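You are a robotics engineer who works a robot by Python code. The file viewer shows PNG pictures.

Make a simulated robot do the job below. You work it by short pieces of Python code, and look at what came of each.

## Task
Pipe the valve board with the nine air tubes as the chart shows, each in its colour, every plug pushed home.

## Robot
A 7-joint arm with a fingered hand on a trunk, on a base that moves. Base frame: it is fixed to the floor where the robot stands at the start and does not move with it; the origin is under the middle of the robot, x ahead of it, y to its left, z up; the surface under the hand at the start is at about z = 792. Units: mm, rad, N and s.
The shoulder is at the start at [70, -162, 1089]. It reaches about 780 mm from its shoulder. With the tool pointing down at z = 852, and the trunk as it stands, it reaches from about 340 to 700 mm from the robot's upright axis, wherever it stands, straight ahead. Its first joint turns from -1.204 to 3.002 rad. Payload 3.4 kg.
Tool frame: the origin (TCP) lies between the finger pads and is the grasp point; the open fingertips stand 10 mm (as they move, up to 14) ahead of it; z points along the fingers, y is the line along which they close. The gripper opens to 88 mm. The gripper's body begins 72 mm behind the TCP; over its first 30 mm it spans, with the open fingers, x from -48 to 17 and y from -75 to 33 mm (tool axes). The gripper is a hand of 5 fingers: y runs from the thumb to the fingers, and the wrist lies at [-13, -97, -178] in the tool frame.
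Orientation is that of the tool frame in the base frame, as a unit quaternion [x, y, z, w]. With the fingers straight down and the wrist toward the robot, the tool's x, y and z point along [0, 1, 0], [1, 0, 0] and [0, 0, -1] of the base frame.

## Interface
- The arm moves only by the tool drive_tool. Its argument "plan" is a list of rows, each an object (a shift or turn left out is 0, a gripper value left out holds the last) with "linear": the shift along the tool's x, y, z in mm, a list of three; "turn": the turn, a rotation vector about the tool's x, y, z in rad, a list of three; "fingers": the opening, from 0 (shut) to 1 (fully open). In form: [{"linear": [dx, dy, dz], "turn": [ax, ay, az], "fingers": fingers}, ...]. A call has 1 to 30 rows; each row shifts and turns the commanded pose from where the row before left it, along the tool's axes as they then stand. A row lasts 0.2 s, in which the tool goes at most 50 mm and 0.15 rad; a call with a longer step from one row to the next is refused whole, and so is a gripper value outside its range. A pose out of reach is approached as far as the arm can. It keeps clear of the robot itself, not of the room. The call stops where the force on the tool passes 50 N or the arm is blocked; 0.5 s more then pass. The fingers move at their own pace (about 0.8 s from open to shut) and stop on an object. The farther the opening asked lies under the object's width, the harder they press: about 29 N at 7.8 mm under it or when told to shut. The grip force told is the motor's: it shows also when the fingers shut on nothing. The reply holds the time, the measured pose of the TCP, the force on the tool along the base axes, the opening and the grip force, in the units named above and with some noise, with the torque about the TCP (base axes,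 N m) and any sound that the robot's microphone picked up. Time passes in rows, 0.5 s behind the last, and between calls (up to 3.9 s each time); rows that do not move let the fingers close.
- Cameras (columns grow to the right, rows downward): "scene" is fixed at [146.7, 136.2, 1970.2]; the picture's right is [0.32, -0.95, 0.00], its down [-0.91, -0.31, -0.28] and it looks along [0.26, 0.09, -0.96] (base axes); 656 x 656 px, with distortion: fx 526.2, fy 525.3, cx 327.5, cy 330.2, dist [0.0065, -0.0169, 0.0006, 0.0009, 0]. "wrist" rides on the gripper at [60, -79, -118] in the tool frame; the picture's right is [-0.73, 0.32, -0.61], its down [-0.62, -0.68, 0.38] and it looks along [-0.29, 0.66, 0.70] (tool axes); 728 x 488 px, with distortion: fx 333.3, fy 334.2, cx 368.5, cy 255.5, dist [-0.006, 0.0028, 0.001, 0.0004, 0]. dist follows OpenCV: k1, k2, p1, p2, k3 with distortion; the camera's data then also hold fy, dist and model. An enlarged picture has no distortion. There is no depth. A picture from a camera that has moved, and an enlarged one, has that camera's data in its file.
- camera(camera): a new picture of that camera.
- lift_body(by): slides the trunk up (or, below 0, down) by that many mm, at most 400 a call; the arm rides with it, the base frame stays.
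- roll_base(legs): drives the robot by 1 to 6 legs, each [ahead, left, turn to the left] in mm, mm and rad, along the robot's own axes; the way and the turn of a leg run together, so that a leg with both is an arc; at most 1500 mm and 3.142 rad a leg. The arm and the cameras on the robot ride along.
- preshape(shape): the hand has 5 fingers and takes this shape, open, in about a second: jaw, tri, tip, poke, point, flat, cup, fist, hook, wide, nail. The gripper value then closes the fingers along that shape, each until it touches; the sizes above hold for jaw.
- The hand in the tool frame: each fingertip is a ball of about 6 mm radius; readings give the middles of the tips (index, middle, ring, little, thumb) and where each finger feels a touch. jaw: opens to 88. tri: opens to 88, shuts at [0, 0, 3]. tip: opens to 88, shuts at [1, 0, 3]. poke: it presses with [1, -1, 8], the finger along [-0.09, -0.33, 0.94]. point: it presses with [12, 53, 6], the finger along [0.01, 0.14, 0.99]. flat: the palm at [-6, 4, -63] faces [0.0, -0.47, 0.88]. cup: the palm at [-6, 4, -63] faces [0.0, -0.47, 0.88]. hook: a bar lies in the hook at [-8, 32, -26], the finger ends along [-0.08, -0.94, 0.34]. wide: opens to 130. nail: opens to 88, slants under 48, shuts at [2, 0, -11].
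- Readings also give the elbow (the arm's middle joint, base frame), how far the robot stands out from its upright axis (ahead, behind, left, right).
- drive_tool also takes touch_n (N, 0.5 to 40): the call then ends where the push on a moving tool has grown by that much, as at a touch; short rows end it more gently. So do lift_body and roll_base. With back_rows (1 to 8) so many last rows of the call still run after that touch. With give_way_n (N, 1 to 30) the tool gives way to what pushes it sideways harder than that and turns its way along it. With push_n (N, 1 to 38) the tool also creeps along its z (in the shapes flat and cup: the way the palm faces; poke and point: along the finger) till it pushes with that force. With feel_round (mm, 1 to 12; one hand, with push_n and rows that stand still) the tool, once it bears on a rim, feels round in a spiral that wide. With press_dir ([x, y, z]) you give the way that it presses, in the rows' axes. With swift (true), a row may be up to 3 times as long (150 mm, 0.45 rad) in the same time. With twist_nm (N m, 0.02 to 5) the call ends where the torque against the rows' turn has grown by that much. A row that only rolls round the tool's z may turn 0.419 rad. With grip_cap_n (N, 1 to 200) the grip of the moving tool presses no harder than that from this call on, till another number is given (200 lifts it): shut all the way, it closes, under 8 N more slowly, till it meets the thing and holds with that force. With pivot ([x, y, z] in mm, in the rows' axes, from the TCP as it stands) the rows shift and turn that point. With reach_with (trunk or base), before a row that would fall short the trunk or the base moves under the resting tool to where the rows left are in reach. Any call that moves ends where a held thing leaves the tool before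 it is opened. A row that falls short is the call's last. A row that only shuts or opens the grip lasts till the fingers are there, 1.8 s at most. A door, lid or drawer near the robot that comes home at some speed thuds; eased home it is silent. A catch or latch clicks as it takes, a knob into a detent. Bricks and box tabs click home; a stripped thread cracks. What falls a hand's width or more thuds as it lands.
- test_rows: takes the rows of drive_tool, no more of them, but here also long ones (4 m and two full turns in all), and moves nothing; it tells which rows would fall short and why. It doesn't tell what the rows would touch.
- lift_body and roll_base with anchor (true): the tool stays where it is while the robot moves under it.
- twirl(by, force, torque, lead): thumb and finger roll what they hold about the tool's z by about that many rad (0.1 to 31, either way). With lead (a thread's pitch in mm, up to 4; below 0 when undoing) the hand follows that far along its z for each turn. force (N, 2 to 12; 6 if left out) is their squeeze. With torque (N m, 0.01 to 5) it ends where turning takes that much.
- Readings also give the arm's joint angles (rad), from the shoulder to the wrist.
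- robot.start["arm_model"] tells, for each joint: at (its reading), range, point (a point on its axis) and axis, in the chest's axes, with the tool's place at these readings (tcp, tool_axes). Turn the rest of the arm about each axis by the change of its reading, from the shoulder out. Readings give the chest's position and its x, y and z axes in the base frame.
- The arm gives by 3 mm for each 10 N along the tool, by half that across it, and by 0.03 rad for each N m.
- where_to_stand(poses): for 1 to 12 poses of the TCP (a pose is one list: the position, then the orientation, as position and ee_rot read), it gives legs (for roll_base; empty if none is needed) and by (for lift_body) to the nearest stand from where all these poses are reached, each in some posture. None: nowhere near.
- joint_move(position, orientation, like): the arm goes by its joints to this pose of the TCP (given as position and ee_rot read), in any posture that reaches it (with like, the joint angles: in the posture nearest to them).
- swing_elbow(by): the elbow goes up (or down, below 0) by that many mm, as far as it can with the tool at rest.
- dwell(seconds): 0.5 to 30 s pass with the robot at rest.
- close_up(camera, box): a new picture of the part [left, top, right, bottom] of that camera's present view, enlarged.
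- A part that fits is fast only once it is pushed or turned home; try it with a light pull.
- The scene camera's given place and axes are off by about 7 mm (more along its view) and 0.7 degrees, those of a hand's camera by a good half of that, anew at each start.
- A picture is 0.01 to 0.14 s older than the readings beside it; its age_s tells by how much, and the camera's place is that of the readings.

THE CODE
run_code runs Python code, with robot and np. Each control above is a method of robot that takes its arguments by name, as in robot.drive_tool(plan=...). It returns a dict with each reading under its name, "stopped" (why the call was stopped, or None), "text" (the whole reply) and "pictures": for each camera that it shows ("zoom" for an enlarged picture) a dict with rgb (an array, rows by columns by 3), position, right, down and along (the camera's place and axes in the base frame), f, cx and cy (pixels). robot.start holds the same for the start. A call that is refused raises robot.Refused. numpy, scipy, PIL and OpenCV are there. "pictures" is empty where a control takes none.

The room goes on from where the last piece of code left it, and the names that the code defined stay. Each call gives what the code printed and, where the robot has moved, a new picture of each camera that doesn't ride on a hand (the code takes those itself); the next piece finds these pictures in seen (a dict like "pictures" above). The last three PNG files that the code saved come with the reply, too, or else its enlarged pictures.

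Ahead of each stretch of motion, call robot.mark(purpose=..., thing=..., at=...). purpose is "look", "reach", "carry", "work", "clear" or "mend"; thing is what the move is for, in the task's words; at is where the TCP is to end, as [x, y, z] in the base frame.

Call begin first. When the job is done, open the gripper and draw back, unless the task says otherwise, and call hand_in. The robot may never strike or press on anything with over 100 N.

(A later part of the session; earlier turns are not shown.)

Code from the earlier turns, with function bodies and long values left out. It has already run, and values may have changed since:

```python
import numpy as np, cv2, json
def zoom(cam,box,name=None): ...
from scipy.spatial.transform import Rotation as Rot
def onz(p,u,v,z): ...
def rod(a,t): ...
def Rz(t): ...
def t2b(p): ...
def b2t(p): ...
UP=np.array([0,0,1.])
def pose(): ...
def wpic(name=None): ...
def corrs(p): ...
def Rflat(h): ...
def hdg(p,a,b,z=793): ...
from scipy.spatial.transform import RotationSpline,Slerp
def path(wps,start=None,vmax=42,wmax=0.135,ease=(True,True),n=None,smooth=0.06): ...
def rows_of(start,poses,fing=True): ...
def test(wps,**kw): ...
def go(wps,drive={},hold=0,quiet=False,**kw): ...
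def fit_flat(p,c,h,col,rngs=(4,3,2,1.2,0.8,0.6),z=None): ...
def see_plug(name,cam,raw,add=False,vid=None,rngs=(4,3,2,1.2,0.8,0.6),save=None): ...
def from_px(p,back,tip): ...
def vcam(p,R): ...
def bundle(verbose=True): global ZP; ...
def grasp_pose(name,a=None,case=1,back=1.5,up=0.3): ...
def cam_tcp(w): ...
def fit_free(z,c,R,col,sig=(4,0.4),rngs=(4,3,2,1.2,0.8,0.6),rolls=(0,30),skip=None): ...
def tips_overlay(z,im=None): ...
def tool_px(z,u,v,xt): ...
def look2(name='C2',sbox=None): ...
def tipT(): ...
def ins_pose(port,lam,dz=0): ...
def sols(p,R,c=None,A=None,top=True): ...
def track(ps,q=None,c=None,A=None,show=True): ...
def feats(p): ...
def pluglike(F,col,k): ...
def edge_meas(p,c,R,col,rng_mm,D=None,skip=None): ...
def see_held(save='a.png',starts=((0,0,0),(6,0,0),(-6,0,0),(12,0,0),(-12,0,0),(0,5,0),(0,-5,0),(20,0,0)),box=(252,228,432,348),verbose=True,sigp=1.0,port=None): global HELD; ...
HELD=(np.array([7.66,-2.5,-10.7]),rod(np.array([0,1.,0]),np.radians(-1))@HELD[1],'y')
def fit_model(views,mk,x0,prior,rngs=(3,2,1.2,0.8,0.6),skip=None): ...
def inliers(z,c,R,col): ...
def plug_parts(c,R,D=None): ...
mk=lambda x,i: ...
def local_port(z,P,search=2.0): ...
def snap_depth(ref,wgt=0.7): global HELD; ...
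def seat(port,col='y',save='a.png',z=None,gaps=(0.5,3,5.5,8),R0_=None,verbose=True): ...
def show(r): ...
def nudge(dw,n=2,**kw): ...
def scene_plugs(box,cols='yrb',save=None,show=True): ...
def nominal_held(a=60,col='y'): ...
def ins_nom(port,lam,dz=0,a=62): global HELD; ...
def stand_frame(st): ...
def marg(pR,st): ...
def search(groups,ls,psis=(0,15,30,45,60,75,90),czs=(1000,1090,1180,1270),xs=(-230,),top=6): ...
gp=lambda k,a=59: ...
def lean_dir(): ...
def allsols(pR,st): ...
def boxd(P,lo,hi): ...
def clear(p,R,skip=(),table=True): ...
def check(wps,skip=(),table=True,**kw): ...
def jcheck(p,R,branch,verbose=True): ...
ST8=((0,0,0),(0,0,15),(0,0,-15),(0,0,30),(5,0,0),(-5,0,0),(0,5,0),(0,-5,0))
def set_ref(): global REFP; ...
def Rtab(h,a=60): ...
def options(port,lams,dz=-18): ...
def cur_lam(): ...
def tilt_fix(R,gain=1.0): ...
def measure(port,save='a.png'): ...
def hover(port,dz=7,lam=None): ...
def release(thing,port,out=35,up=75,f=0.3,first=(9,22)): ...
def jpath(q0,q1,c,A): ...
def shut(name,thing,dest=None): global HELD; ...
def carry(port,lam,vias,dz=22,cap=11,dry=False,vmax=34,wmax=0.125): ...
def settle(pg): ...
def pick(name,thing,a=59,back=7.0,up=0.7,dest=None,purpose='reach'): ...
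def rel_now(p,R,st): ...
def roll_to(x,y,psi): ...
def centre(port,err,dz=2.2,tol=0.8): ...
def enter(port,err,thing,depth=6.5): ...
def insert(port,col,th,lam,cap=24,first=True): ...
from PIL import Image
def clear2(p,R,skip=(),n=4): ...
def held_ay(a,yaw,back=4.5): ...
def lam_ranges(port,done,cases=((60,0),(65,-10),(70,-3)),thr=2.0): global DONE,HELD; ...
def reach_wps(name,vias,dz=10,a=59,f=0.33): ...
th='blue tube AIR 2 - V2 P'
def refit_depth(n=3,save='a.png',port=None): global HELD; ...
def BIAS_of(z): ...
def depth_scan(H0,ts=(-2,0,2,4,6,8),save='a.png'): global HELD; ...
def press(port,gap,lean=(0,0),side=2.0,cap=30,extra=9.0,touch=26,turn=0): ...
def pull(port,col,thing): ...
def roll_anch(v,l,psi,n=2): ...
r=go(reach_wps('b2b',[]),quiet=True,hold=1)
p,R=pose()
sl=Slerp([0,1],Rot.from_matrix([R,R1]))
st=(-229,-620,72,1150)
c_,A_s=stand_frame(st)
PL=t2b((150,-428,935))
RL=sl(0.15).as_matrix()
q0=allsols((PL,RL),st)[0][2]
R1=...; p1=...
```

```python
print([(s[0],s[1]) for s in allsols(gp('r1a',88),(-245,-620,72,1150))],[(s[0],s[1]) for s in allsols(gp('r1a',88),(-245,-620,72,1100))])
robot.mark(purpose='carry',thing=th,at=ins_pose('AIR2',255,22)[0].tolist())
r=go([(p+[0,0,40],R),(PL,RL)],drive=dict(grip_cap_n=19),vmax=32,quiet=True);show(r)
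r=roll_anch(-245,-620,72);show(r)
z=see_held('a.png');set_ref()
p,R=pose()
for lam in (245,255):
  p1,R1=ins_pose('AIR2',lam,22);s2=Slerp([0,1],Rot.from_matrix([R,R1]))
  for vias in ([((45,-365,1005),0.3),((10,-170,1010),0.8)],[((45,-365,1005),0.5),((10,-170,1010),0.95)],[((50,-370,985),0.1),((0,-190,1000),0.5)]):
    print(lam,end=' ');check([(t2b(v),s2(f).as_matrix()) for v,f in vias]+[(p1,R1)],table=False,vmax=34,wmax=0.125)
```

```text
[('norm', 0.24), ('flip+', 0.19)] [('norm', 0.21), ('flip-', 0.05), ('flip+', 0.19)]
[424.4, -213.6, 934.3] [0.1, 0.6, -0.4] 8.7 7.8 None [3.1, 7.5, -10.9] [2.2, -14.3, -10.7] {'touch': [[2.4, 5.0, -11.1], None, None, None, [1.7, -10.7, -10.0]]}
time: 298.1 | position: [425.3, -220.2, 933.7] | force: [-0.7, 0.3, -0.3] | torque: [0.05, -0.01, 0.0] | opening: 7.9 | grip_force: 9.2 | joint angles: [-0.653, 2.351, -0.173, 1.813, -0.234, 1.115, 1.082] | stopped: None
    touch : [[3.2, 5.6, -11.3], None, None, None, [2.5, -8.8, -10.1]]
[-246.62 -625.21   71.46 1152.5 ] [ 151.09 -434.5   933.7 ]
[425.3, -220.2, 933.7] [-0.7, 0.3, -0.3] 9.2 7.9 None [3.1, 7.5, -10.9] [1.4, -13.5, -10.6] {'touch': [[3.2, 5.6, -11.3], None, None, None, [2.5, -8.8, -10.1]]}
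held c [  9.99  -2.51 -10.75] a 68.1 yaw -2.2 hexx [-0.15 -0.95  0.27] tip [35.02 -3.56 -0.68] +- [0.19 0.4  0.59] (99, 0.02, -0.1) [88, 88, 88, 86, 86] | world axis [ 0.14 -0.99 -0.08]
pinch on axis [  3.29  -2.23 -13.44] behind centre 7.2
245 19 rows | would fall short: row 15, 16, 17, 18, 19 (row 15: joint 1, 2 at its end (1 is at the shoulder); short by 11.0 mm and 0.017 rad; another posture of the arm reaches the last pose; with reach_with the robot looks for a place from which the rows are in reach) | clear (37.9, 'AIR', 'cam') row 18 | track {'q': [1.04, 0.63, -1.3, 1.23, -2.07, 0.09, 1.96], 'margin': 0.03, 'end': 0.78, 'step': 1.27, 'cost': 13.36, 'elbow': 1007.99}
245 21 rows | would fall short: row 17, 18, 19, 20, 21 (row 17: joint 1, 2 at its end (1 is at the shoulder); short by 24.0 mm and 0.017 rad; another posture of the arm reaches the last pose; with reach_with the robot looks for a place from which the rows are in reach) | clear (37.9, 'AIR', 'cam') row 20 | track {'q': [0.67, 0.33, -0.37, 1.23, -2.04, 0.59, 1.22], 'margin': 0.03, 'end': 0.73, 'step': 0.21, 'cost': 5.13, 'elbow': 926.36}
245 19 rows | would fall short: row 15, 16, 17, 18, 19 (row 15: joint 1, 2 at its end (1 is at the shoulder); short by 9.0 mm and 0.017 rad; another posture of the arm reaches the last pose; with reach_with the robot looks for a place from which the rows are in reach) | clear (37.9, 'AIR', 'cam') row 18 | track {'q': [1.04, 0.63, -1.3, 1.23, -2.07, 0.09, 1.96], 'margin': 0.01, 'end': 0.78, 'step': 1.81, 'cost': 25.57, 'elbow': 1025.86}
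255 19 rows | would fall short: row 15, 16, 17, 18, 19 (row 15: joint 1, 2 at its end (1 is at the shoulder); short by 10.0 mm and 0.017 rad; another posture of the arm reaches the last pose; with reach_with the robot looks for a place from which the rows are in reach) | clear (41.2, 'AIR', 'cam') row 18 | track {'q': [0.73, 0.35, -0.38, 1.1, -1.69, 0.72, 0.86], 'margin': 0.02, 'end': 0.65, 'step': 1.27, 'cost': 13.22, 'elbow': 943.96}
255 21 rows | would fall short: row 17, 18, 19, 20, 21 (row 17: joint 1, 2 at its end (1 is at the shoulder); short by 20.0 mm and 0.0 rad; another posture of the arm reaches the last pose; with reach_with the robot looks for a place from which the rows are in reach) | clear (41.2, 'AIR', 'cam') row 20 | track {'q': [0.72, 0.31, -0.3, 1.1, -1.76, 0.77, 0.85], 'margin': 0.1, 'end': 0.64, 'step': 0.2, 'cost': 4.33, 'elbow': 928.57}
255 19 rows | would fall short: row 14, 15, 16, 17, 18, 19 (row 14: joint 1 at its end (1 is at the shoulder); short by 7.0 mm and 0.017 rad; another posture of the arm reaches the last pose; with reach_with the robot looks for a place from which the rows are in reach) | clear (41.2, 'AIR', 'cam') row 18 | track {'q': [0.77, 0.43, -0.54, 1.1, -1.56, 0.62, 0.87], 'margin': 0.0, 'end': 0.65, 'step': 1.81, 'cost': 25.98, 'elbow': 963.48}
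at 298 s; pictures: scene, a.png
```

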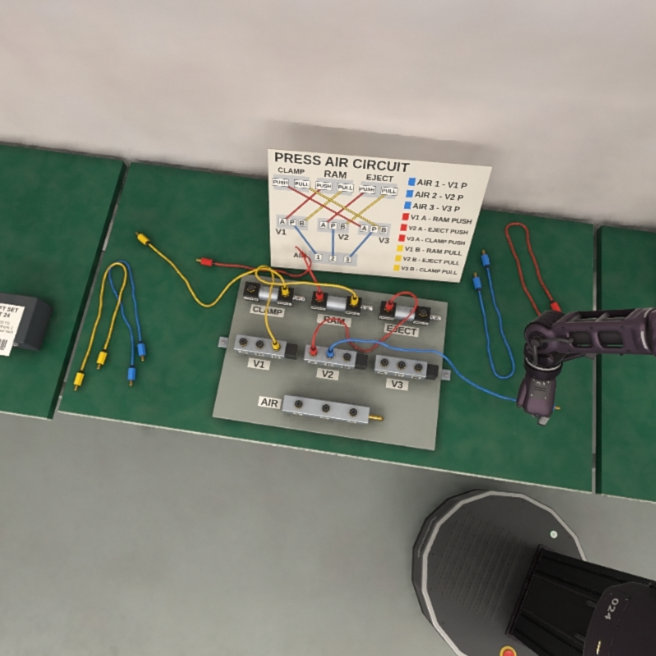

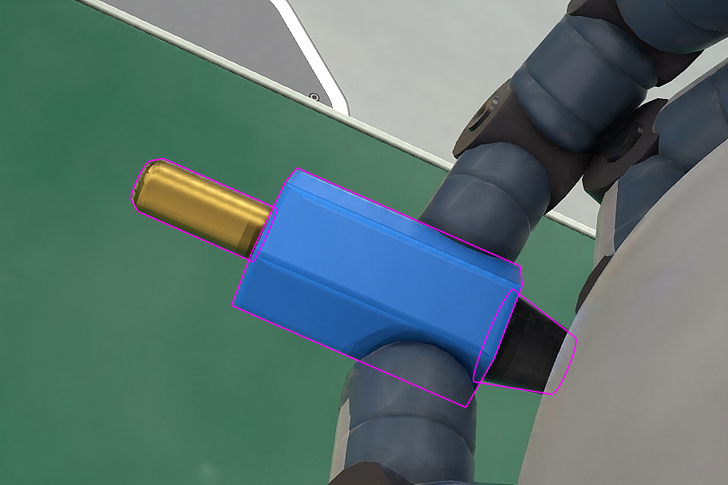

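```python
def feas(wps,**kw):
    st,ps=path(wps,**kw);rows=rows_of(st,ps)
    if len(rows)>30: return False,len(rows),'long'
    t=robot.test_rows(plan=rows)['text'].split('\nfingertips')[0];return t.startswith('every'),len(rows),t
p,R=pose();good=[]
import itertools,time
t0=time.time()
for lam in (245,):
  p1,R1=ins_pose('AIR2',lam,22);p2,_=ins_pose('AIR2',lam,-18);s2=Slerp([0,1],Rot.from_matrix([R,R1]))
  for v1,s1_,y1,v2,y2 in itertools.product([(45,-365,1005),(50,-385,950),(100,-400,990)],(0.4,0.7,1.0),(0,-25),[(10,-170,990),(10,-200,930)],(0,)):
    wps=[(t2b(v1),Rz(np.radians(y1))@s2(s1_).as_matrix()),(t2b(v2),Rz(np.radians(y2+y1/2))@s2(min(1,s1_+0.45)).as_matrix()),(p1,R1),(p2,R1)]
    ok,n,t=feas(wps,vmax=36,wmax=0.135)
    print(v1,s1_,y1,v2,ok,n,t[17:90] if not ok else '')
print(time.time()-t0)
```

```text
(45, -365, 1005) 0.4 0 (10, -170, 990) False 19  row 14, 15, 16, 17, 18, 19 (row 14: joint 1, 2 at its end (1 is at the s
(45, -365, 1005) 0.4 0 (10, -200, 930) False 19  row 14, 15, 16, 17, 18, 19 (row 14: joint 1, 2 at its end (1 is at the s
(45, -365, 1005) 0.4 -25 (10, -170, 990) False 21  row 16, 17, 18, 19, 20, 21 (row 16: joint 1, 2 at its end (1 is at the s
(45, -365, 1005) 0.4 -25 (10, -200, 930) False 20  row 8, 9, 10, 17, 18, 19, 20 (row 8: joint 4 at its end (1 is at the sho
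(45, -365, 1005) 0.7 0 (10, -170, 990) False 22  row 8, 9, 10 (row 8: joint 4 at its end (1 is at the shoulder); short by
(45, -365, 1005) 0.7 0 (10, -200, 930) False 22  row 8, 9, 10, 11 (row 8: joint 4 at its end (1 is at the shoulder); shor
(45, -365, 1005) 0.7 -25 (10, -170, 990) False 23  row 7, 8, 9, 10, 11, 18, 19, 20, 21, 22, 23 (row 7: joint 4 at its end (
(45, -365, 1005) 0.7 -25 (10, -200, 930) False 23  row 8, 9, 10, 11, 12, 13 (row 8: joint 4 at its end (1 is at the shoulde
(45, -365, 1005) 1.0 0 (10, -170, 990) False 25  row 9, 10, 11, 12, 19, 20, 21, 22, 23, 24, 25 (row 9: joint 4 at its end
(45, -365, 1005) 1.0 0 (10, -200, 930) False 25  row 9, 10, 11, 12, 13 (row 9: joint 4 at its end (1 is at the shoulder);
(45, -365, 1005) 1.0 -25 (10, -170, 990) False 26  row 8, 9, 10, 11, 12, 13, 14 (row 8: joint 4 at its end (1 is at the sho
(45, -365, 1005) 1.0 -25 (10, -200, 930) False 25  row 8, 9, 10, 11, 12, 13, 14 (row 8: joint 4 at its end (1 is at the sho
(50, -385, 950) 0.4 0 (10, -170, 990) False 20  row 15, 16, 17, 18, 19, 20 (row 15: joint 1, 2 at its end (1 is at the s
(50, -385, 950) 0.4 0 (10, -200, 930) False 19  row 14, 15, 16, 17, 18, 19 (row 14: joint 1, 2 at its end (1 is at the s
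(50, -385, 950) 0.4 -25 (10, -170, 990) False 21  row 7, 8, 16, 17, 18, 19, 20, 21 (row 7: joint 4 at its end (1 is at the
(50, -385, 950) 0.4 -25 (10, -200, 930) False 20  row 7, 8, 15, 16, 17, 18, 19, 20 (row 7: joint 4 at its end (1 is at the
(50, -385, 950) 0.7 0 (10, -170, 990) False 23  row 8, 9, 10 (row 8: joint 4 at its end (1 is at the shoulder); short by
(50, -385, 950) 0.7 0 (10, -200, 930) False 22  row 8, 9, 10 (row 8: joint 4 at its end (1 is at the shoulder); short by
(50, -385, 950) 0.7 -25 (10, -170, 990) False 24  row 8, 9, 10, 11, 18, 19, 20, 21, 22, 23, 24 (row 8: joint 4 at its end 
(50, -385, 950) 0.7 -25 (10, -200, 930) False 23  row 7, 8, 9, 10, 11, 12 (row 7: joint 4 at its end (1 is at the shoulder
(50, -385, 950) 1.0 0 (10, -170, 990) False 25  row 9, 10, 11, 12, 19, 20, 21, 22, 23, 24, 25 (row 9: joint 4 at its end
(50, -385, 950) 1.0 0 (10, -200, 930) False 25  row 9, 10, 11, 12, 19, 20, 21, 22, 23, 24, 25 (row 9: joint 4 at its end
(50, -385, 950) 1.0 -25 (10, -170, 990) False 26  row 8, 9, 10, 11, 12, 13 (row 8: joint 4 at its end (1 is at the shoulde
(50, -385, 950) 1.0 -25 (10, -200, 930) False 26  row 8, 9, 10, 11, 12, 13, 14 (row 8: joint 4 at its end (1 is at the sho
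(100, -400, 990) 0.4 0 (10, -170, 990) False 20  row 15, 16, 17, 18, 19, 20 (row 15: joint 1, 2 at its end (1 is at the s
(100, -400, 990) 0.4 0 (10, -200, 930) True 20 
(100, -400, 990) 0.4 -25 (10, -170, 990) False 22  row 17, 18, 19, 20, 21, 22 (row 17: joint 1, 2 at its end (1 is at the s
(100, -400, 990) 0.4 -25 (10, -200, 930) False 21  row 9, 16, 17, 18, 19, 20, 21 (row 9: joint 4 at its end (1 is at the sh
(100, -400, 990) 0.7 0 (10, -170, 990) False 23  row 10, 11 (row 10: joint 4 at its end (1 is at the shoulder); short by 
(100, -400, 990) 0.7 0 (10, -200, 930) False 23  row 10, 11, 12 (row 10: joint 4 at its end (1 is at the shoulder); short
(100, -400, 990) 0.7 -25 (10, -170, 990) False 24  row 8, 9, 10, 11, 12, 13 (row 8: joint 4 at its end (1 is at the shoulde
(100, -400, 990) 0.7 -25 (10, -200, 930) False 24  row 9, 10, 11, 12, 13, 14, 15 (row 9: joint 4 at its end (1 is at the sh
(100, -400, 990) 1.0 0 (10, -170, 990) False 26  row 11, 12, 13 (row 11: joint 4 at its end (1 is at the shoulder); short
(100, -400, 990) 1.0 0 (10, -200, 930) False 26  row 11, 12, 13, 14 (row 11: joint 4 at its end (1 is at the shoulder); s
(100, -400, 990) 1.0 -25 (10, -170, 990) False 27  row 9, 10, 11, 12, 13, 14, 15 (row 9: joint 4 at its end (1 is at the sh
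(100, -400, 990) 1.0 -25 (10, -200, 930) False 26  row 9, 10, 11, 12, 13, 14, 15, 16 (row 9: joint 4 at its end (1 is at th
28.691184520721436
at 298 s; pictures: scene
```

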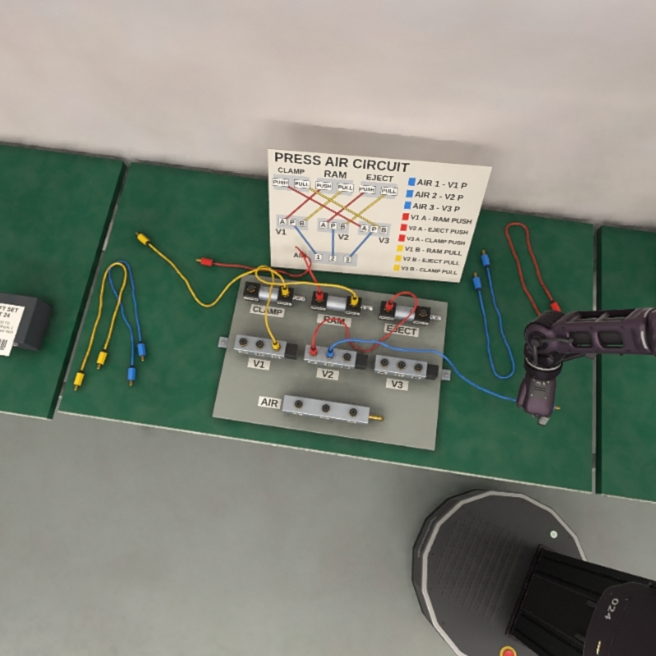

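```python
rng=np.random.default_rng(1);U=rng.uniform;good=[];t0=time.time();bad={}
while time.time()-t0<100:
    lam=rng.choice([235,245,255,265]);p1,R1=ins_pose('AIR2',lam,22);p2,_=ins_pose('AIR2',lam,-18);s2=Slerp([0,1],Rot.from_matrix([R,R1]))
    V=[(U(110,150),U(-435,-415),U(1025,1050)),(U(10,70),U(-380,-330),U(1020,1060)),(U(0,50),U(-220,-130),U(930,1000))]
    a_=U(0.1,0.55);b_=U(a_,min(0.95,a_+0.4));c_=U(max(b_,0.7),1);Y=[U(0,15),U(-5,25),U(-10,15)]
    wps=[(t2b(v),Rz(np.radians(y))@s2(f).as_matrix()) for v,f,y in zip(V,(a_,b_,c_),Y)]+[(p1,R1),(p2,R1)]
    ok,n,t=feas(wps,vmax=38,wmax=0.135)
    if ok: good.append((lam,V,(a_,b_,c_),Y,wps));print(lam,np.round(V).tolist(),np.round((a_,b_,c_),2),np.round(Y),n)
    else:
        k=t[t.find(':',20):][:22];bad[k]=bad.get(k,0)+1
print(bad)
```

```text
255 [[115.0, -427.0, 1030.0], [26.0, -342.0, 1031.0], [24.0, -132.0, 997.0]] [0.43 0.64 0.78] [ 2. 24.  3.] 21
265 [[139.0, -418.0, 1032.0], [23.0, -348.0, 1052.0], [48.0, -206.0, 964.0]] [0.5  0.67 0.88] [ 0. 15. 13.] 22
255 [[120.0, -427.0, 1028.0], [48.0, -361.0, 1049.0], [33.0, -181.0, 991.0]] [0.38 0.71 0.81] [ 8.  1. 15.] 21
265 [[142.0, -423.0, 1047.0], [54.0, -350.0, 1032.0], [39.0, -197.0, 935.0]] [0.53 0.75 0.94] [ 8. 13. -9.] 22
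255 [[143.0, -434.0, 1027.0], [68.0, -342.0, 1034.0], [7.0, -185.0, 954.0]] [0.49 0.66 0.72] [14. 14. -7.] 22
265 [[124.0, -424.0, 1036.0], [17.0, -332.0, 1048.0], [42.0, -188.0, 996.0]] [0.47 0.86 0.89] [7. 7. 5.] 22
265 [[149.0, -420.0, 1043.0], [53.0, -340.0, 1031.0], [31.0, -148.0, 992.0]] [0.51 0.87 0.88] [ 6.  9. 12.] 23
255 [[127.0, -430.0, 1025.0], [27.0, -341.0, 1021.0], [8.0, -192.0, 967.0]] [0.26 0.62 0.76] [ 8. 18. 13.] 20
255 [[115.0, -419.0, 1042.0], [35.0, -379.0, 1027.0], [37.0, -212.0, 952.0]] [0.21 0.51 0.81] [ 1.  6. -2.] 20
265 [[139.0, -429.0, 1042.0], [42.0, -336.0, 1049.0], [20.0, -176.0, 963.0]] [0.49 0.55 0.83] [8. 8. 5.] 21
255 [[127.0, -421.0, 1033.0], [46.0, -344.0, 1025.0], [16.0, -135.0, 998.0]] [0.55 0.56 0.95] [14. 22.  8.] 22
245 [[122.0, -416.0, 1034.0], [27.0, -344.0, 1025.0], [24.0, -188.0, 968.0]] [0.37 0.63 0.83] [13. 20. 13.] 20
265 [[139.0, -426.0, 1032.0], [49.0, -333.0, 1052.0], [14.0, -199.0, 984.0]] [0.42 0.76 0.8 ] [13.  8. -3.] 22
265 [[134.0, -431.0, 1042.0], [18.0, -346.0, 1046.0], [0.0, -174.0, 981.0]] [0.44 0.72 0.97] [11. 23.  0.] 22
265 [[115.0, -432.0, 1049.0], [59.0, -339.0, 1057.0], [48.0, -185.0, 983.0]] [0.39 0.61 0.9 ] [ 5. 21.  0.] 21
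255 [[110.0, -422.0, 1031.0], [67.0, -370.0, 1033.0], [49.0, -173.0, 995.0]] [0.45 0.5  0.76] [ 6. 21. -2.] 20
265 [[148.0, -422.0, 1034.0], [41.0, -341.0, 1051.0], [41.0, -194.0, 947.0]] [0.39 0.6  0.87] [3. 5. 9.] 20
265 [[119.0, -433.0, 1039.0], [66.0, -379.0, 1055.0], [48.0, -171.0, 998.0]] [0.42 0.64 0.84] [ 7. 15. -4.] 21
265 [[150.0, -430.0, 1040.0], [16.0, -372.0, 1048.0], [41.0, -163.0, 971.0]] [0.46 0.84 0.99] [12.  8.  9.] 23
265 [[123.0, -426.0, 1050.0], [52.0, -377.0, 1056.0], [31.0, -203.0, 954.0]] [0.36 0.62 0.82] [11. 11. 14.] 21
265 [[143.0, -422.0, 1042.0], [61.0, -376.0, 1041.0], [1.0, -206.0, 932.0]] [0.49 0.62 0.86] [12. 16. 13.] 22
265 [[136.0, -425.0, 1034.0], [40.0, -364.0, 1027.0], [25.0, -160.0, 971.0]] [0.43 0.57 0.7 ] [3. 4. 4.] 21
245 [[135.0, -419.0, 1041.0], [41.0, -372.0, 1049.0], [0.0, -161.0, 942.0]] [0.17 0.53 0.98] [11.  2.  2.] 21
255 [[111.0, -420.0, 1043.0], [28.0, -356.0, 1050.0], [42.0, -198.0, 984.0]] [0.29 0.67 0.96] [5. 6. 2.] 21
255 [[148.0, -432.0, 1039.0], [49.0, -344.0, 1023.0], [30.0, -179.0, 954.0]] [0.54 0.58 0.91] [ 3. 23.  3.] 22
245 [[119.0, -425.0, 1031.0], [56.0, -367.0, 1030.0], [1.0, -139.0, 932.0]] [0.24 0.5  0.8 ] [ 9.  6. 12.] 20
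255 [[111.0, -423.0, 1026.0], [13.0, -359.0, 1038.0], [41.0, -208.0, 991.0]] [0.28 0.62 0.75] [ 1.  8. -5.] 20
255 [[144.0, -424.0, 1035.0], [51.0, -350.0, 1028.0], [16.0, -170.0, 945.0]] [0.51 0.53 0.96] [15. 13. -5.] 21
235 [[110.0, -419.0, 1034.0], [37.0, -372.0, 1036.0], [23.0, -166.0, 932.0]] [0.29 0.49 0.99] [ 9. 16.  1.] 20
265 [[119.0, -428.0, 1039.0], [32.0, -346.0, 1037.0], [26.0, -134.0, 933.0]] [0.39 0.68 0.75] [13. -1. 10.] 21
255 [[110.0, -415.0, 1037.0], [59.0, -356.0, 1053.0], [5.0, -182.0, 984.0]] [0.55 0.75 0.77] [11. 14. -6.] 22
265 [[118.0, -425.0, 1029.0], [65.0, -330.0, 1050.0], [42.0, -190.0, 937.0]] [0.43 0.75 0.92] [ 3. -4.  4.] 21
265 [[122.0, -425.0, 1031.0], [66.0, -364.0, 1042.0], [49.0, -160.0, 957.0]] [0.44 0.52 0.73] [ 1. 15.  6.] 20
265 [[132.0, -430.0, 1042.0], [18.0, -354.0, 1051.0], [45.0, -190.0, 968.0]] [0.53 0.58 0.95] [11. 24.  2.] 22
245 [[112.0, -417.0, 1046.0], [18.0, -348.0, 1033.0], [11.0, -144.0, 983.0]] [0.36 0.61 0.96] [ 5. 10. -4.] 21
245 [[120.0, -424.0, 1047.0], [62.0, -373.0, 1032.0], [20.0, -150.0, 978.0]] [0.34 0.49 0.79] [ 9. 19. -1.] 20
265 [[121.0, -435.0, 1028.0], [18.0, -358.0, 1051.0], [20.0, -207.0, 942.0]] [0.53 0.78 0.84] [13. 23.  4.] 23
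265 [[144.0, -427.0, 1030.0], [67.0, -376.0, 1034.0], [23.0, -196.0, 955.0]] [0.48 0.56 0.87] [ 3. 14. -4.] 21
265 [[149.0, -434.0, 1026.0], [38.0, -333.0, 1042.0], [50.0, -156.0, 987.0]] [0.47 0.85 1.  ] [ 5. 16.  3.] 22
{': joint 4 at its end (': 23, ': joint 1, 2 at its en': 76, ': joint 1 at its end (': 6}
at 298 s; pictures: scene
```

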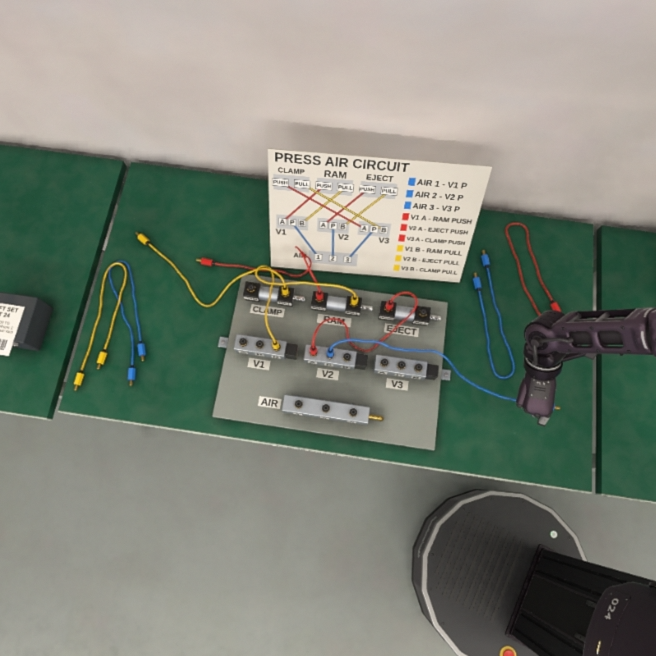

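```python
gsel=[g_ for g_ in good if g_[0]==245 and round(g_[1][0][2])==1046][0];wps=gsel[4]
def run_carry(wps,port,cap,lam,vmax=38,wmax=0.135):
    st,ps=path(wps,vmax=vmax,wmax=wmax);cl=min(clear(q,Rq,(port,),False) for q,Rq,_ in ps);ok,n,t=feas(wps,vmax=vmax,wmax=wmax);print(cl,ok,n)
    if not ok or cl[0]<8: print(t);return False
    r=go(wps,drive=dict(grip_cap_n=cap),quiet=True,vmax=vmax,wmax=wmax);show(r);print(r['joint angles'],'elbow',b2t(r['elbow']))
    z=see_held('a.png',port=port,starts=ST8);Image.fromarray(wpic()['rgb']).save('b.png');set_ref();options(port,(lam-8,lam,lam+8));return not r['stopped']
ok=run_carry(wps[:-1],'AIR2',21,245)
```

```text
(37.9, 'AIR', 'cam') False 20
would fall short: row 16, 17, 18, 19, 20 (row 16: joint 1, 2 at its end (1 is at the shoulder); short by 26.0 mm and 0.017 rad; another posture of the arm reaches the last pose; with reach_with the robot looks for a place from which the rows are in reach)
at 298 s; pictures: scene
```

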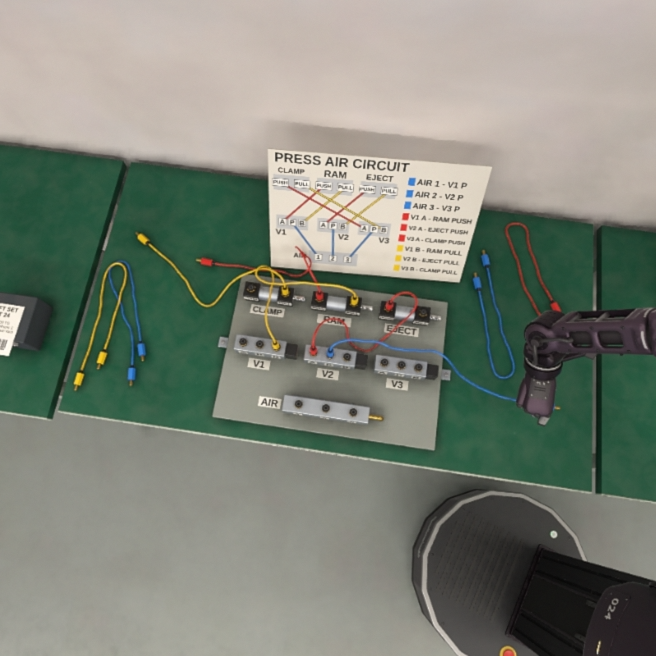

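```python
rob=[]
for g_ in good:
    if g_[0]<250: continue
    d2=np.linalg.norm(np.array(g_[1][1])-[210,0,873]);d1=np.linalg.norm(np.array(g_[1][0])-[210,0,873])
    if d2<425 or d1>470: continue
    oks=[feas(g_[4][:-1],vmax=v,wmax=0.135)[0] for v in (33,36,38,41)]
    print(g_[0],np.round(g_[1]).tolist(),np.round(g_[2],2),round(d1),round(d2),oks)
    if all(oks):rob.append(g_)
if rob:
    gsel=min(rob,key=lambda g_:(g_[0],sum(np.abs(g_[3]))));print(gsel[:4])
    ok=run_carry(gsel[4][:-1],'AIR2',21,gsel[0])
```

```text
265 [[139.0, -418.0, 1032.0], [23.0, -348.0, 1052.0], [48.0, -206.0, 964.0]] [0.5  0.67 0.88] 453 434 [True, True, True, True]
255 [[120.0, -427.0, 1028.0], [48.0, -361.0, 1049.0], [33.0, -181.0, 991.0]] [0.38 0.71 0.81] 462 433 [True, True, False, True]
255 [[115.0, -419.0, 1042.0], [35.0, -379.0, 1027.0], [37.0, -212.0, 952.0]] [0.21 0.51 0.81] 462 445 [True, True, True, True]
265 [[134.0, -431.0, 1042.0], [18.0, -346.0, 1046.0], [0.0, -174.0, 981.0]] [0.44 0.72 0.97] 469 432 [True, True, True, True]
255 [[110.0, -422.0, 1031.0], [67.0, -370.0, 1033.0], [49.0, -173.0, 995.0]] [0.45 0.5  0.76] 462 428 [True, True, True, True]
265 [[150.0, -430.0, 1040.0], [16.0, -372.0, 1048.0], [41.0, -163.0, 971.0]] [0.46 0.84 0.99] 466 454 [True, True, True, True]
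265 [[123.0, -426.0, 1050.0], [52.0, -377.0, 1056.0], [31.0, -203.0, 954.0]] [0.36 0.62 0.82] 469 448 [True, True, True, True]
265 [[143.0, -422.0, 1042.0], [61.0, -376.0, 1041.0], [1.0, -206.0, 932.0]] [0.49 0.62 0.86] 459 438 [True, True, True, True]
265 [[136.0, -425.0, 1034.0], [40.0, -364.0, 1027.0], [25.0, -160.0, 971.0]] [0.43 0.57 0.7 ] 460 430 [True, True, True, True]
255 [[111.0, -420.0, 1043.0], [28.0, -356.0, 1050.0], [42.0, -198.0, 984.0]] [0.29 0.67 0.96] 463 438 [True, True, True, True]
255 [[111.0, -423.0, 1026.0], [13.0, -359.0, 1038.0], [41.0, -208.0, 991.0]] [0.28 0.62 0.75] 461 442 [True, True, True, True]
255 [[110.0, -415.0, 1037.0], [59.0, -356.0, 1053.0], [5.0, -182.0, 984.0]] [0.55 0.75 0.77] 457 426 [True, True, True, True]
265 [[122.0, -425.0, 1031.0], [66.0, -364.0, 1042.0], [49.0, -160.0, 957.0]] [0.44 0.52 0.73] 462 426 [True, True, True, True]
265 [[132.0, -430.0, 1042.0], [18.0, -354.0, 1051.0], [45.0, -190.0, 968.0]] [0.53 0.58 0.95] 469 441 [True, True, True, True]
265 [[121.0, -435.0, 1028.0], [18.0, -358.0, 1051.0], [20.0, -207.0, 942.0]] [0.53 0.78 0.84] 470 444 [True, True, True, True]
265 [[144.0, -427.0, 1030.0], [67.0, -376.0, 1034.0], [23.0, -196.0, 955.0]] [0.48 0.56 0.87] 460 433 [True, True, True, True]
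(np.int64(255), [(115.42084014962722, -419.16399840708823, 1041.8836567374503), (35.29621344322022, -378.72164505187686, 1026.7192588383195), (37.47304131160289, -212.43957090009027, 951.8854947491645)], (0.21484559722447202, 0.5132859559839283, 0.8077179487528953), [1.3078236148312783, 6.113263054483497, -1.8292530820329542])
(41.2, 'AIR', 'cam') True 19
[293.1, 195.5, 892.6] [0.3, 0.1, 0.6] 9.1 8.1 None [3.1, 7.5, -10.9] [2.7, -12.9, -10.6] {'touch': [[3.5, 5.1, -11.2], None, None, None, [2.9, -9.2, -11.3]]}
[0.764, 0.452, -0.564, 1.141, -1.567, 0.613, 0.918] elbow [ 111.8  -442.94  962.7 ]
held c [ 10.21  -2.08 -11.09] a 72.4 yaw 0.4 hexx [-0.1  -0.94  0.33] tip [35.95 -1.9  -2.95] +- [0.05 0.1  0.14] (86, 0.01, -0.11) [80, 80, 79, 79, 79] | world axis [-0.05 -0.07 -1.  ] tip-port [-2.15 -5.15 21.03]
pinch on axis [  3.08  -2.12 -13.35] behind centre 7.5
247 cam [ 119. -152.  833.] (6.5, 'AIR', 'cam') [('norm', 0.65), ('flip-', 0.65), ('flip+', 0.65)]
255 cam [ 139. -147.  833.] (15.2, 'AIR', 'cam') [('norm', 0.53), ('flip-', 0.53), ('flip+', 0.4)]
263 cam [ 157. -139.  833.] (20.7, 'AIR3', 'tbase') [('norm', 0.35), ('flip-', 0.35), ('flip+', 0.2)]
at 304 s; pictures: scene, a.png, b.png
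```

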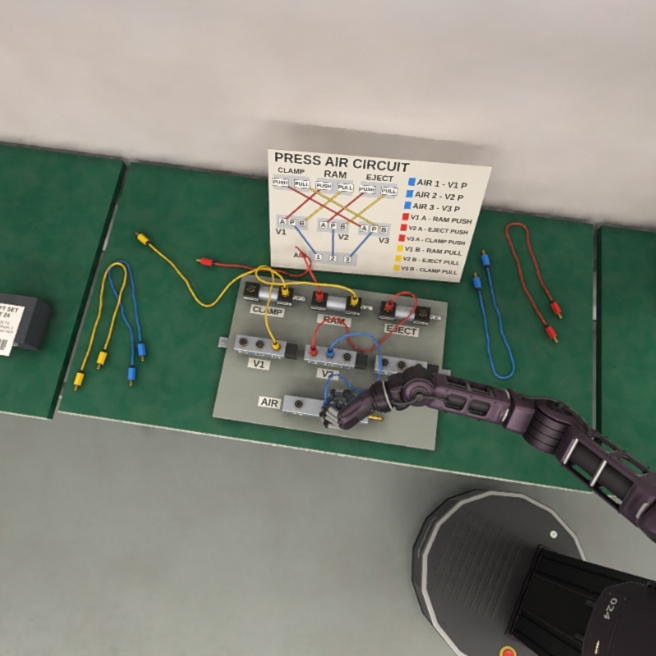

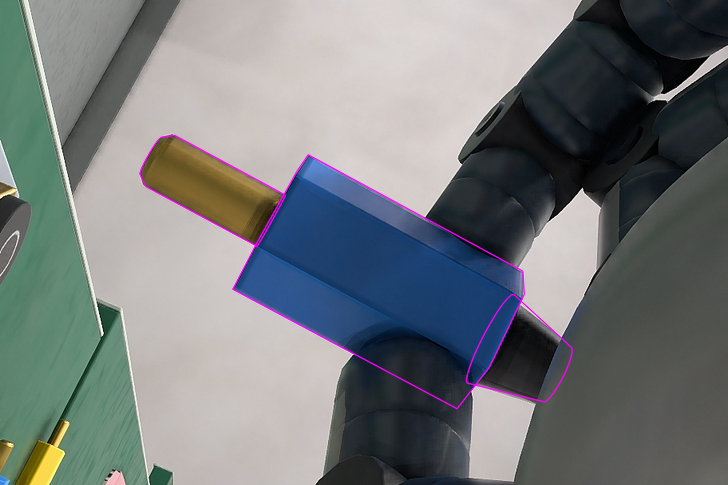

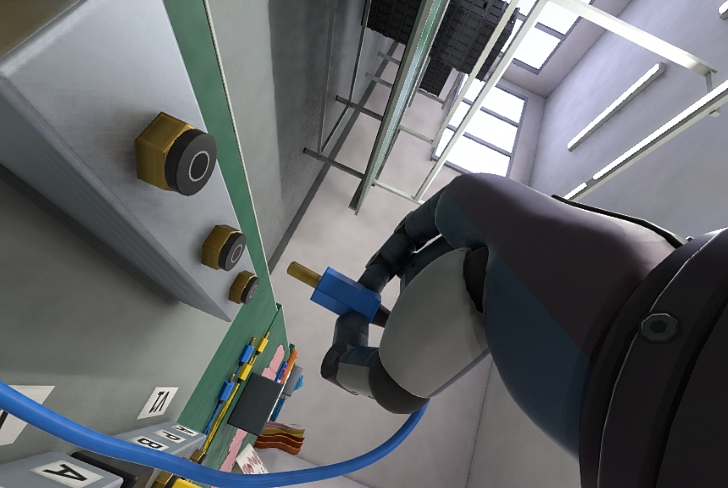

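```python
Image.fromarray(zoom('scene',[290,305,430,445])['rgb']).save('a.png')
```

```text
at 304 s; pictures: a.png
```

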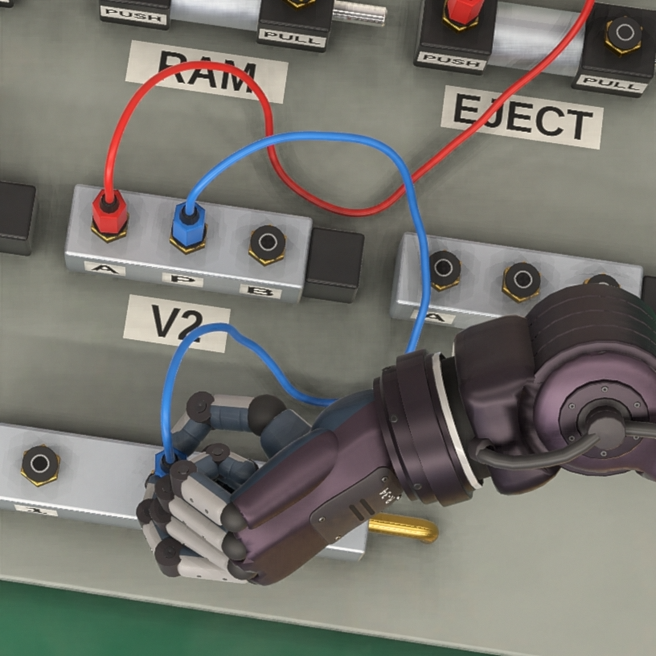

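```python
ok=insert('AIR2','b',th,256);print(ok)
```

```text
held c [ 10.    -1.5  -10.18] a 74.0 yaw -0.8 hexx [-0.11 -0.93  0.35] tip [35.96 -1.86 -2.74] +- [0.09 0.24 0.36] (89, 0.01, -0.1) [79, 79, 79, 79, 79] | world axis [ 0.01 -0.04 -1.  ] tip-port [-1.48  1.78  5.6 ]
depth snap -1.4 ring [-1.38 -1.04 -0.16] 6.4 tip error [0.3  2.11 5.69]
held c [ 9.94 -1.37 -9.97] a 74.0 yaw -0.8 hexx [-0.11 -0.93  0.35] tip [35.9  -1.73 -2.53] +- [0.06 0.17 0.25] (91, 0.01, -0.1) [82, 82, 82, 81, 81] | world axis [ 0.01 -0.01 -1.  ] tip-port [-0.44  1.3   2.77]
depth snap -1.6 ring [ 0.14  0.12 -0.14] 5.2 tip error [-0.1   0.34  2.8 ]
[293.2, 197.2, 867.5] [-0.6, -0.1, 2.6] 18.0 8.2 None [3.1, 7.5, -10.9] [1.8, -13.0, -11.7] {'touch': [[3.0, 4.6, -10.4], None, None, None, [1.8, -8.9, -11.1]]}
depth about 4.7 drift [-0.4 -0.4]
gap 8.4 lean of top (deg) [-0.81 -0.36] shift [0.01 0.12] (61, 0.02, -0.11) [(62, 8.4), (62, 8.4), (62, 8.4), (62, 8.4)]
[293.8, 197.5, 853.8] [-1.3, 2.2, 15.5] 24.0 6.8 None [3.1, 7.5, -10.9] [1.4, -11.0, -11.8] {'touch': [[2.3, 5.7, -10.6], None, None, None, [-0.1, -7.6, -11.2]], 'heard': 'snap'}
[294.1, 198.1, 858.2] [-0.5, -1.5, -7.2] 23.8 7.1 None [3.1, 7.5, -10.9] [3.6, -12.1, -12.1] {'touch': [[1.8, 5.1, -10.4], None, None, None, [2.9, -8.3, -12.0]]}
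gap -1.3 lean of top (deg) [ 0.95 -1.03] shift [0.06 0.04] (40, 0.01, -0.0) [(35, -1.3), (35, -1.3), (34, -1.3), (21, 2.8)]
HOLDS
True
at 311 s; pictures: scene, b.png, a.png
```

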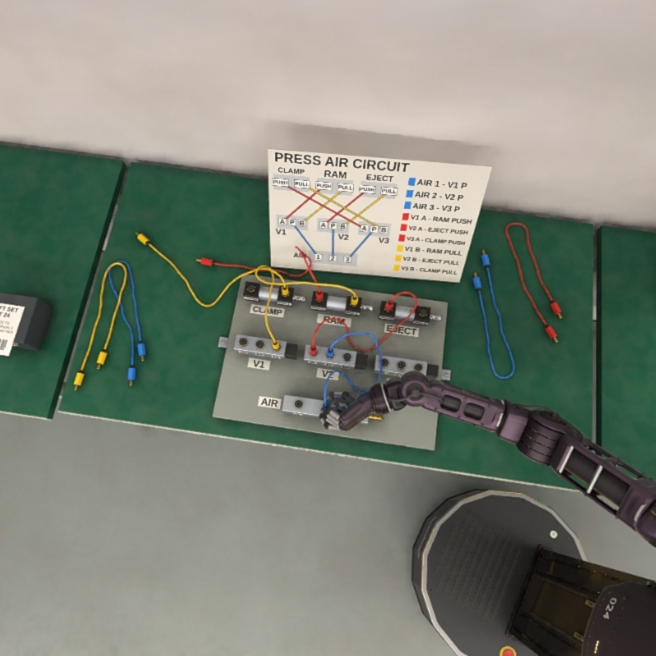

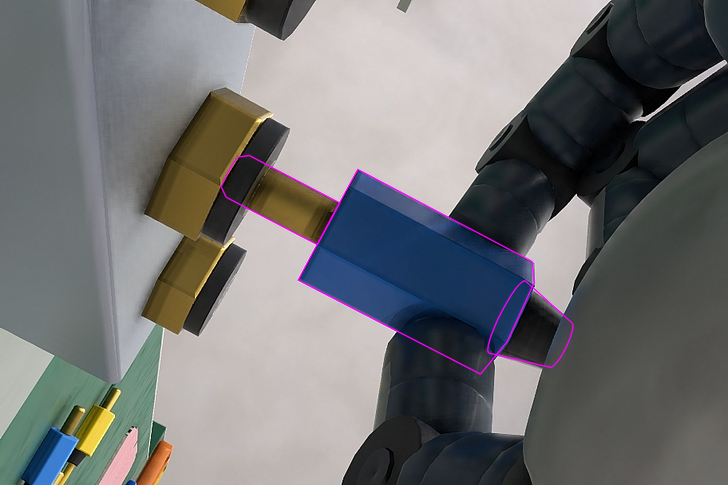

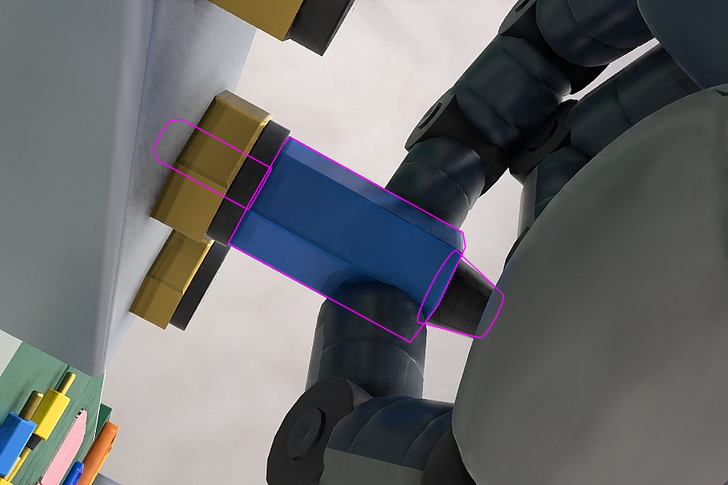

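```python
r=release(th,'AIR2',first=(15,16),out=45,up=70)
z=corrs(zoom('scene',[475,335,535,395]));Image.fromarray(z['rgb']).save('a.png')
m=pluglike(feats(z),'b',0);yy,xx=np.nonzero(m);P=np.array([b2t(onz(z,u,v,782.3)) for u,v in zip(xx[::5],yy[::5])])
i=P[:,0].argmin();print('apex',P[i]);
for v0 in (245,255,265,280):
    k=np.abs(P[:,0]-v0)<1;print(v0,np.unique(P[k,1].round(0)))
Image.fromarray(wpic()['rgb']).save('b.png')
```

```text
clear (20.6, 'AIR', 'cam')
time: 313.1 | position: [293.0, 152.6, 929.9] | force: [-0.3, -0.8, -0.1] | torque: [0.0, -0.03, 0.01] | opening: 27.0 | grip_force: 0.1 | joint angles: [0.667, 0.611, -0.578, 1.473, -1.66, 0.553, 1.082] | stopped: None
    joints allow a turn about the tool's z of : [1.571, -2.967]
apex [ 232.89 -399.88  782.3 ]
245 [-425. -424. -423. -422. -421. -420. -419. -388. -387. -386. -385. -384. -383. -382. -381.]
255 [-429. -428. -427. -426. -425. -424. -382. -381. -380. -379. -378.]
265 [-429. -428. -427. -426. -425. -379. -378. -377. -376. -375. -374.]
280 [-426. -425. -424. -423. -422. -421. -374. -373. -372. -371. -370.]
at 313 s; pictures: scene, a.png, b.png
```

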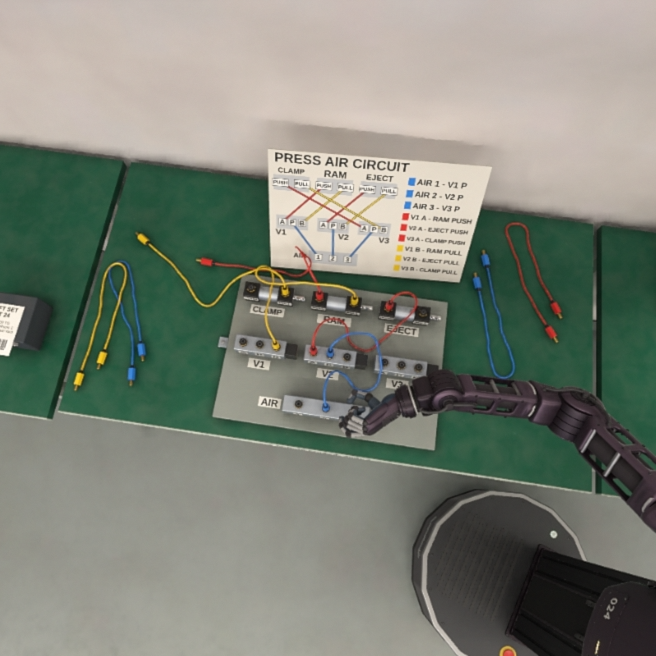

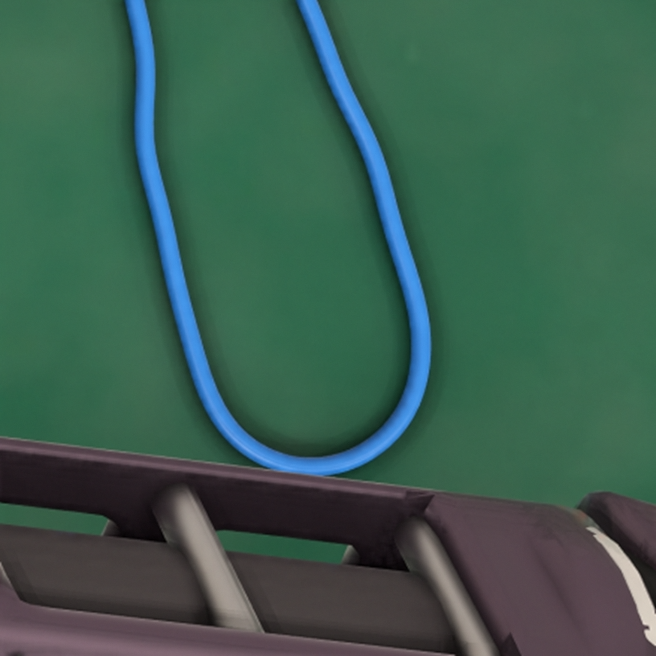

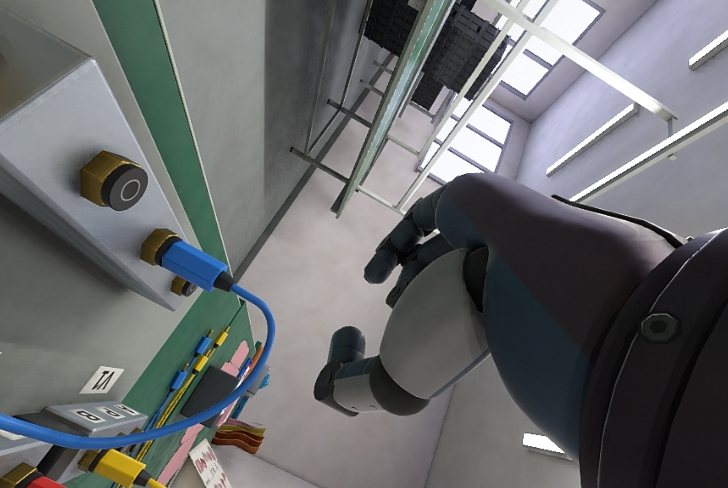

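```python
p,R=pose();TT=np.array([1.3,-20.8,-11.5])
def thumb_pose(v,l,z,Rt): return t2b((v,l,z))-Rt@TT
for hh,a in ((245,88),(225,88),(215,88),(200,88),(225,80)):
    Rt=Rtab(hh,a);sl=Slerp([0,1],Rot.from_matrix([R,Rt]))
    wps=[(t2b((170,-250,940)),sl(0.45).as_matrix()),(thumb_pose(256,-402,840,Rt),Rt),(thumb_pose(256,-402,787,Rt),Rt),(thumb_pose(120,-425,787,Rt),Rt)]
    print(hh,a,end=' ');check(wps)
```

```text
245 88 17 rows | every row is in reach | clear (-0.5, 'table', 'ttip') row 15 | track {'q': [0.09, 1.35, -0.64, 1.92, -1.3, 0.89, 1.85], 'margin': 0.13, 'end': 0.52, 'step': 0.18, 'cost': 1.85, 'elbow': 964.71}
225 88 17 rows | every row is in reach | clear (-0.5, 'table', 'ttip') row 15 | track {'q': [-0.38, 1.13, -0.02, 2.0, -1.61, 0.95, 2.23], 'margin': 0.19, 'end': 0.46, 'step': 0.17, 'cost': 1.78, 'elbow': 953.44}
215 88 17 rows | every row is in reach | clear (-0.5, 'table', 'ttip') row 15 | track {'q': [-0.45, 1.0, 0.12, 2.05, -1.76, 0.99, 2.41], 'margin': 0.24, 'end': 0.42, 'step': 0.19, 'cost': 1.86, 'elbow': 953.15}
200 88 18 rows | every row is in reach | clear (-0.5, 'table', 'ttip') row 16 | track {'q': [-0.48, 0.83, 0.24, 2.12, -1.99, 1.06, 2.66], 'margin': 0.28, 'end': 0.34, 'step': 0.22, 'cost': 1.98, 'elbow': 951.02}
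225 80 18 rows | every row is in reach | clear (-0.4, 'table', 'ttip') row 16 | track {'q': [-0.15, 1.28, -0.35, 1.91, -1.37, 0.88, 2.2], 'margin': 0.15, 'end': 0.53, 'step': 0.19, 'cost': 1.93, 'elbow': 964.6}
at 313 s; pictures: scene
```

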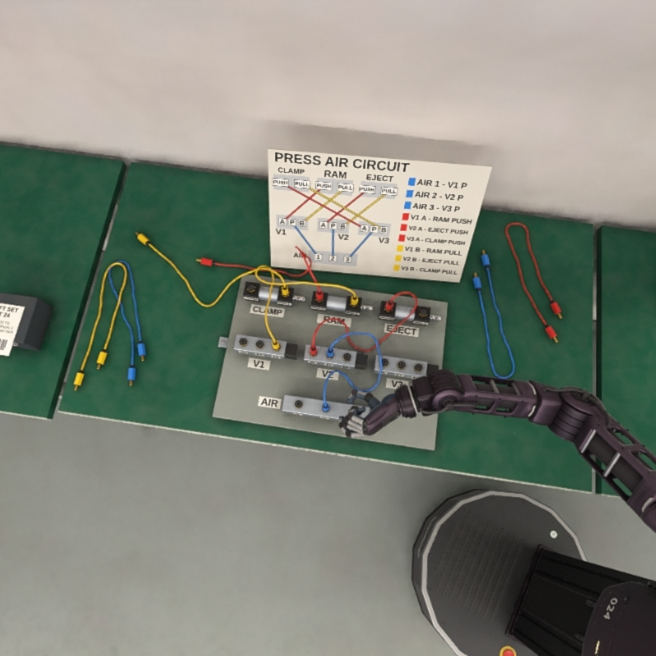

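```python
th='blue tube AIR 3 - V3 P'
Rt=Rtab(240,88)@rod(np.array([1.,0,0]),np.radians(-3));print((Rt@(np.array([1,20,-11.])-TT))[2])
if (Rt@(np.array([1,20,-11.])-TT))[2]<0: Rt=Rtab(240,88)@rod(np.array([1.,0,0]),np.radians(3))
sl=Slerp([0,1],Rot.from_matrix([R,Rt]));pt=thumb_pose(256,-402,785.5,Rt)
robot.mark(purpose='reach',thing=th,at=pt.tolist())
wps=[(t2b((170,-250,940)),sl(0.45).as_matrix()),(thumb_pose(256,-402,840,Rt),Rt),(pt+UP*9,Rt)]
if check(wps):
    r=go(wps,quiet=True);show(r)
    r=go([(pt-UP*2,Rt)],drive=dict(touch_n=2),vmax=4,quiet=True);show(r)
    p,R=pose();print(b2t(p+R@np.array(r['fingertips'][4])),b2t(p+R@np.array(r['fingertips'][0])))
    Image.fromarray(zoom('wrist',[220,220,520,420])['rgb']).save('a.png')
```

```text
1.6245257960500261
14 rows | every row is in reach | clear (7.1, 'table', 'ttip') row 13 | track {'q': [0.42, 1.27, -0.76, 1.29, -1.02, 1.23, 1.44], 'margin': 0.18, 'end': 0.19, 'step': 0.16, 'cost': 1.4, 'elbow': 964.59}
[502.0, -160.4, 784.7] [-0.1, 1.0, 0.4] 0.1 27.0 None [2.0, 18.5, -9.7] [2.0, -20.0, -11.5] {}
[501.9, -163.1, 776.1] [-0.3, 0.4, -0.1] 0.0 26.9 stopped in row 6: the force on the tool changed by as much as was asked; the commanded pose now lies on the row's line, as far along as the tool got [2.0, 18.5, -9.7] [0.8, -20.9, -12.8] {'touch': [None, None, None, None, [0.5, -22.2, -5.3]], 'stopped in row 6': "the force on the tool changed by as much as was asked; the commanded pose now lies on the row's line, as far along as the tool got"}
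[ 255.02 -402.78  787.78] [ 220.16 -384.14  786.85]
at 319 s; pictures: scene, a.png
```

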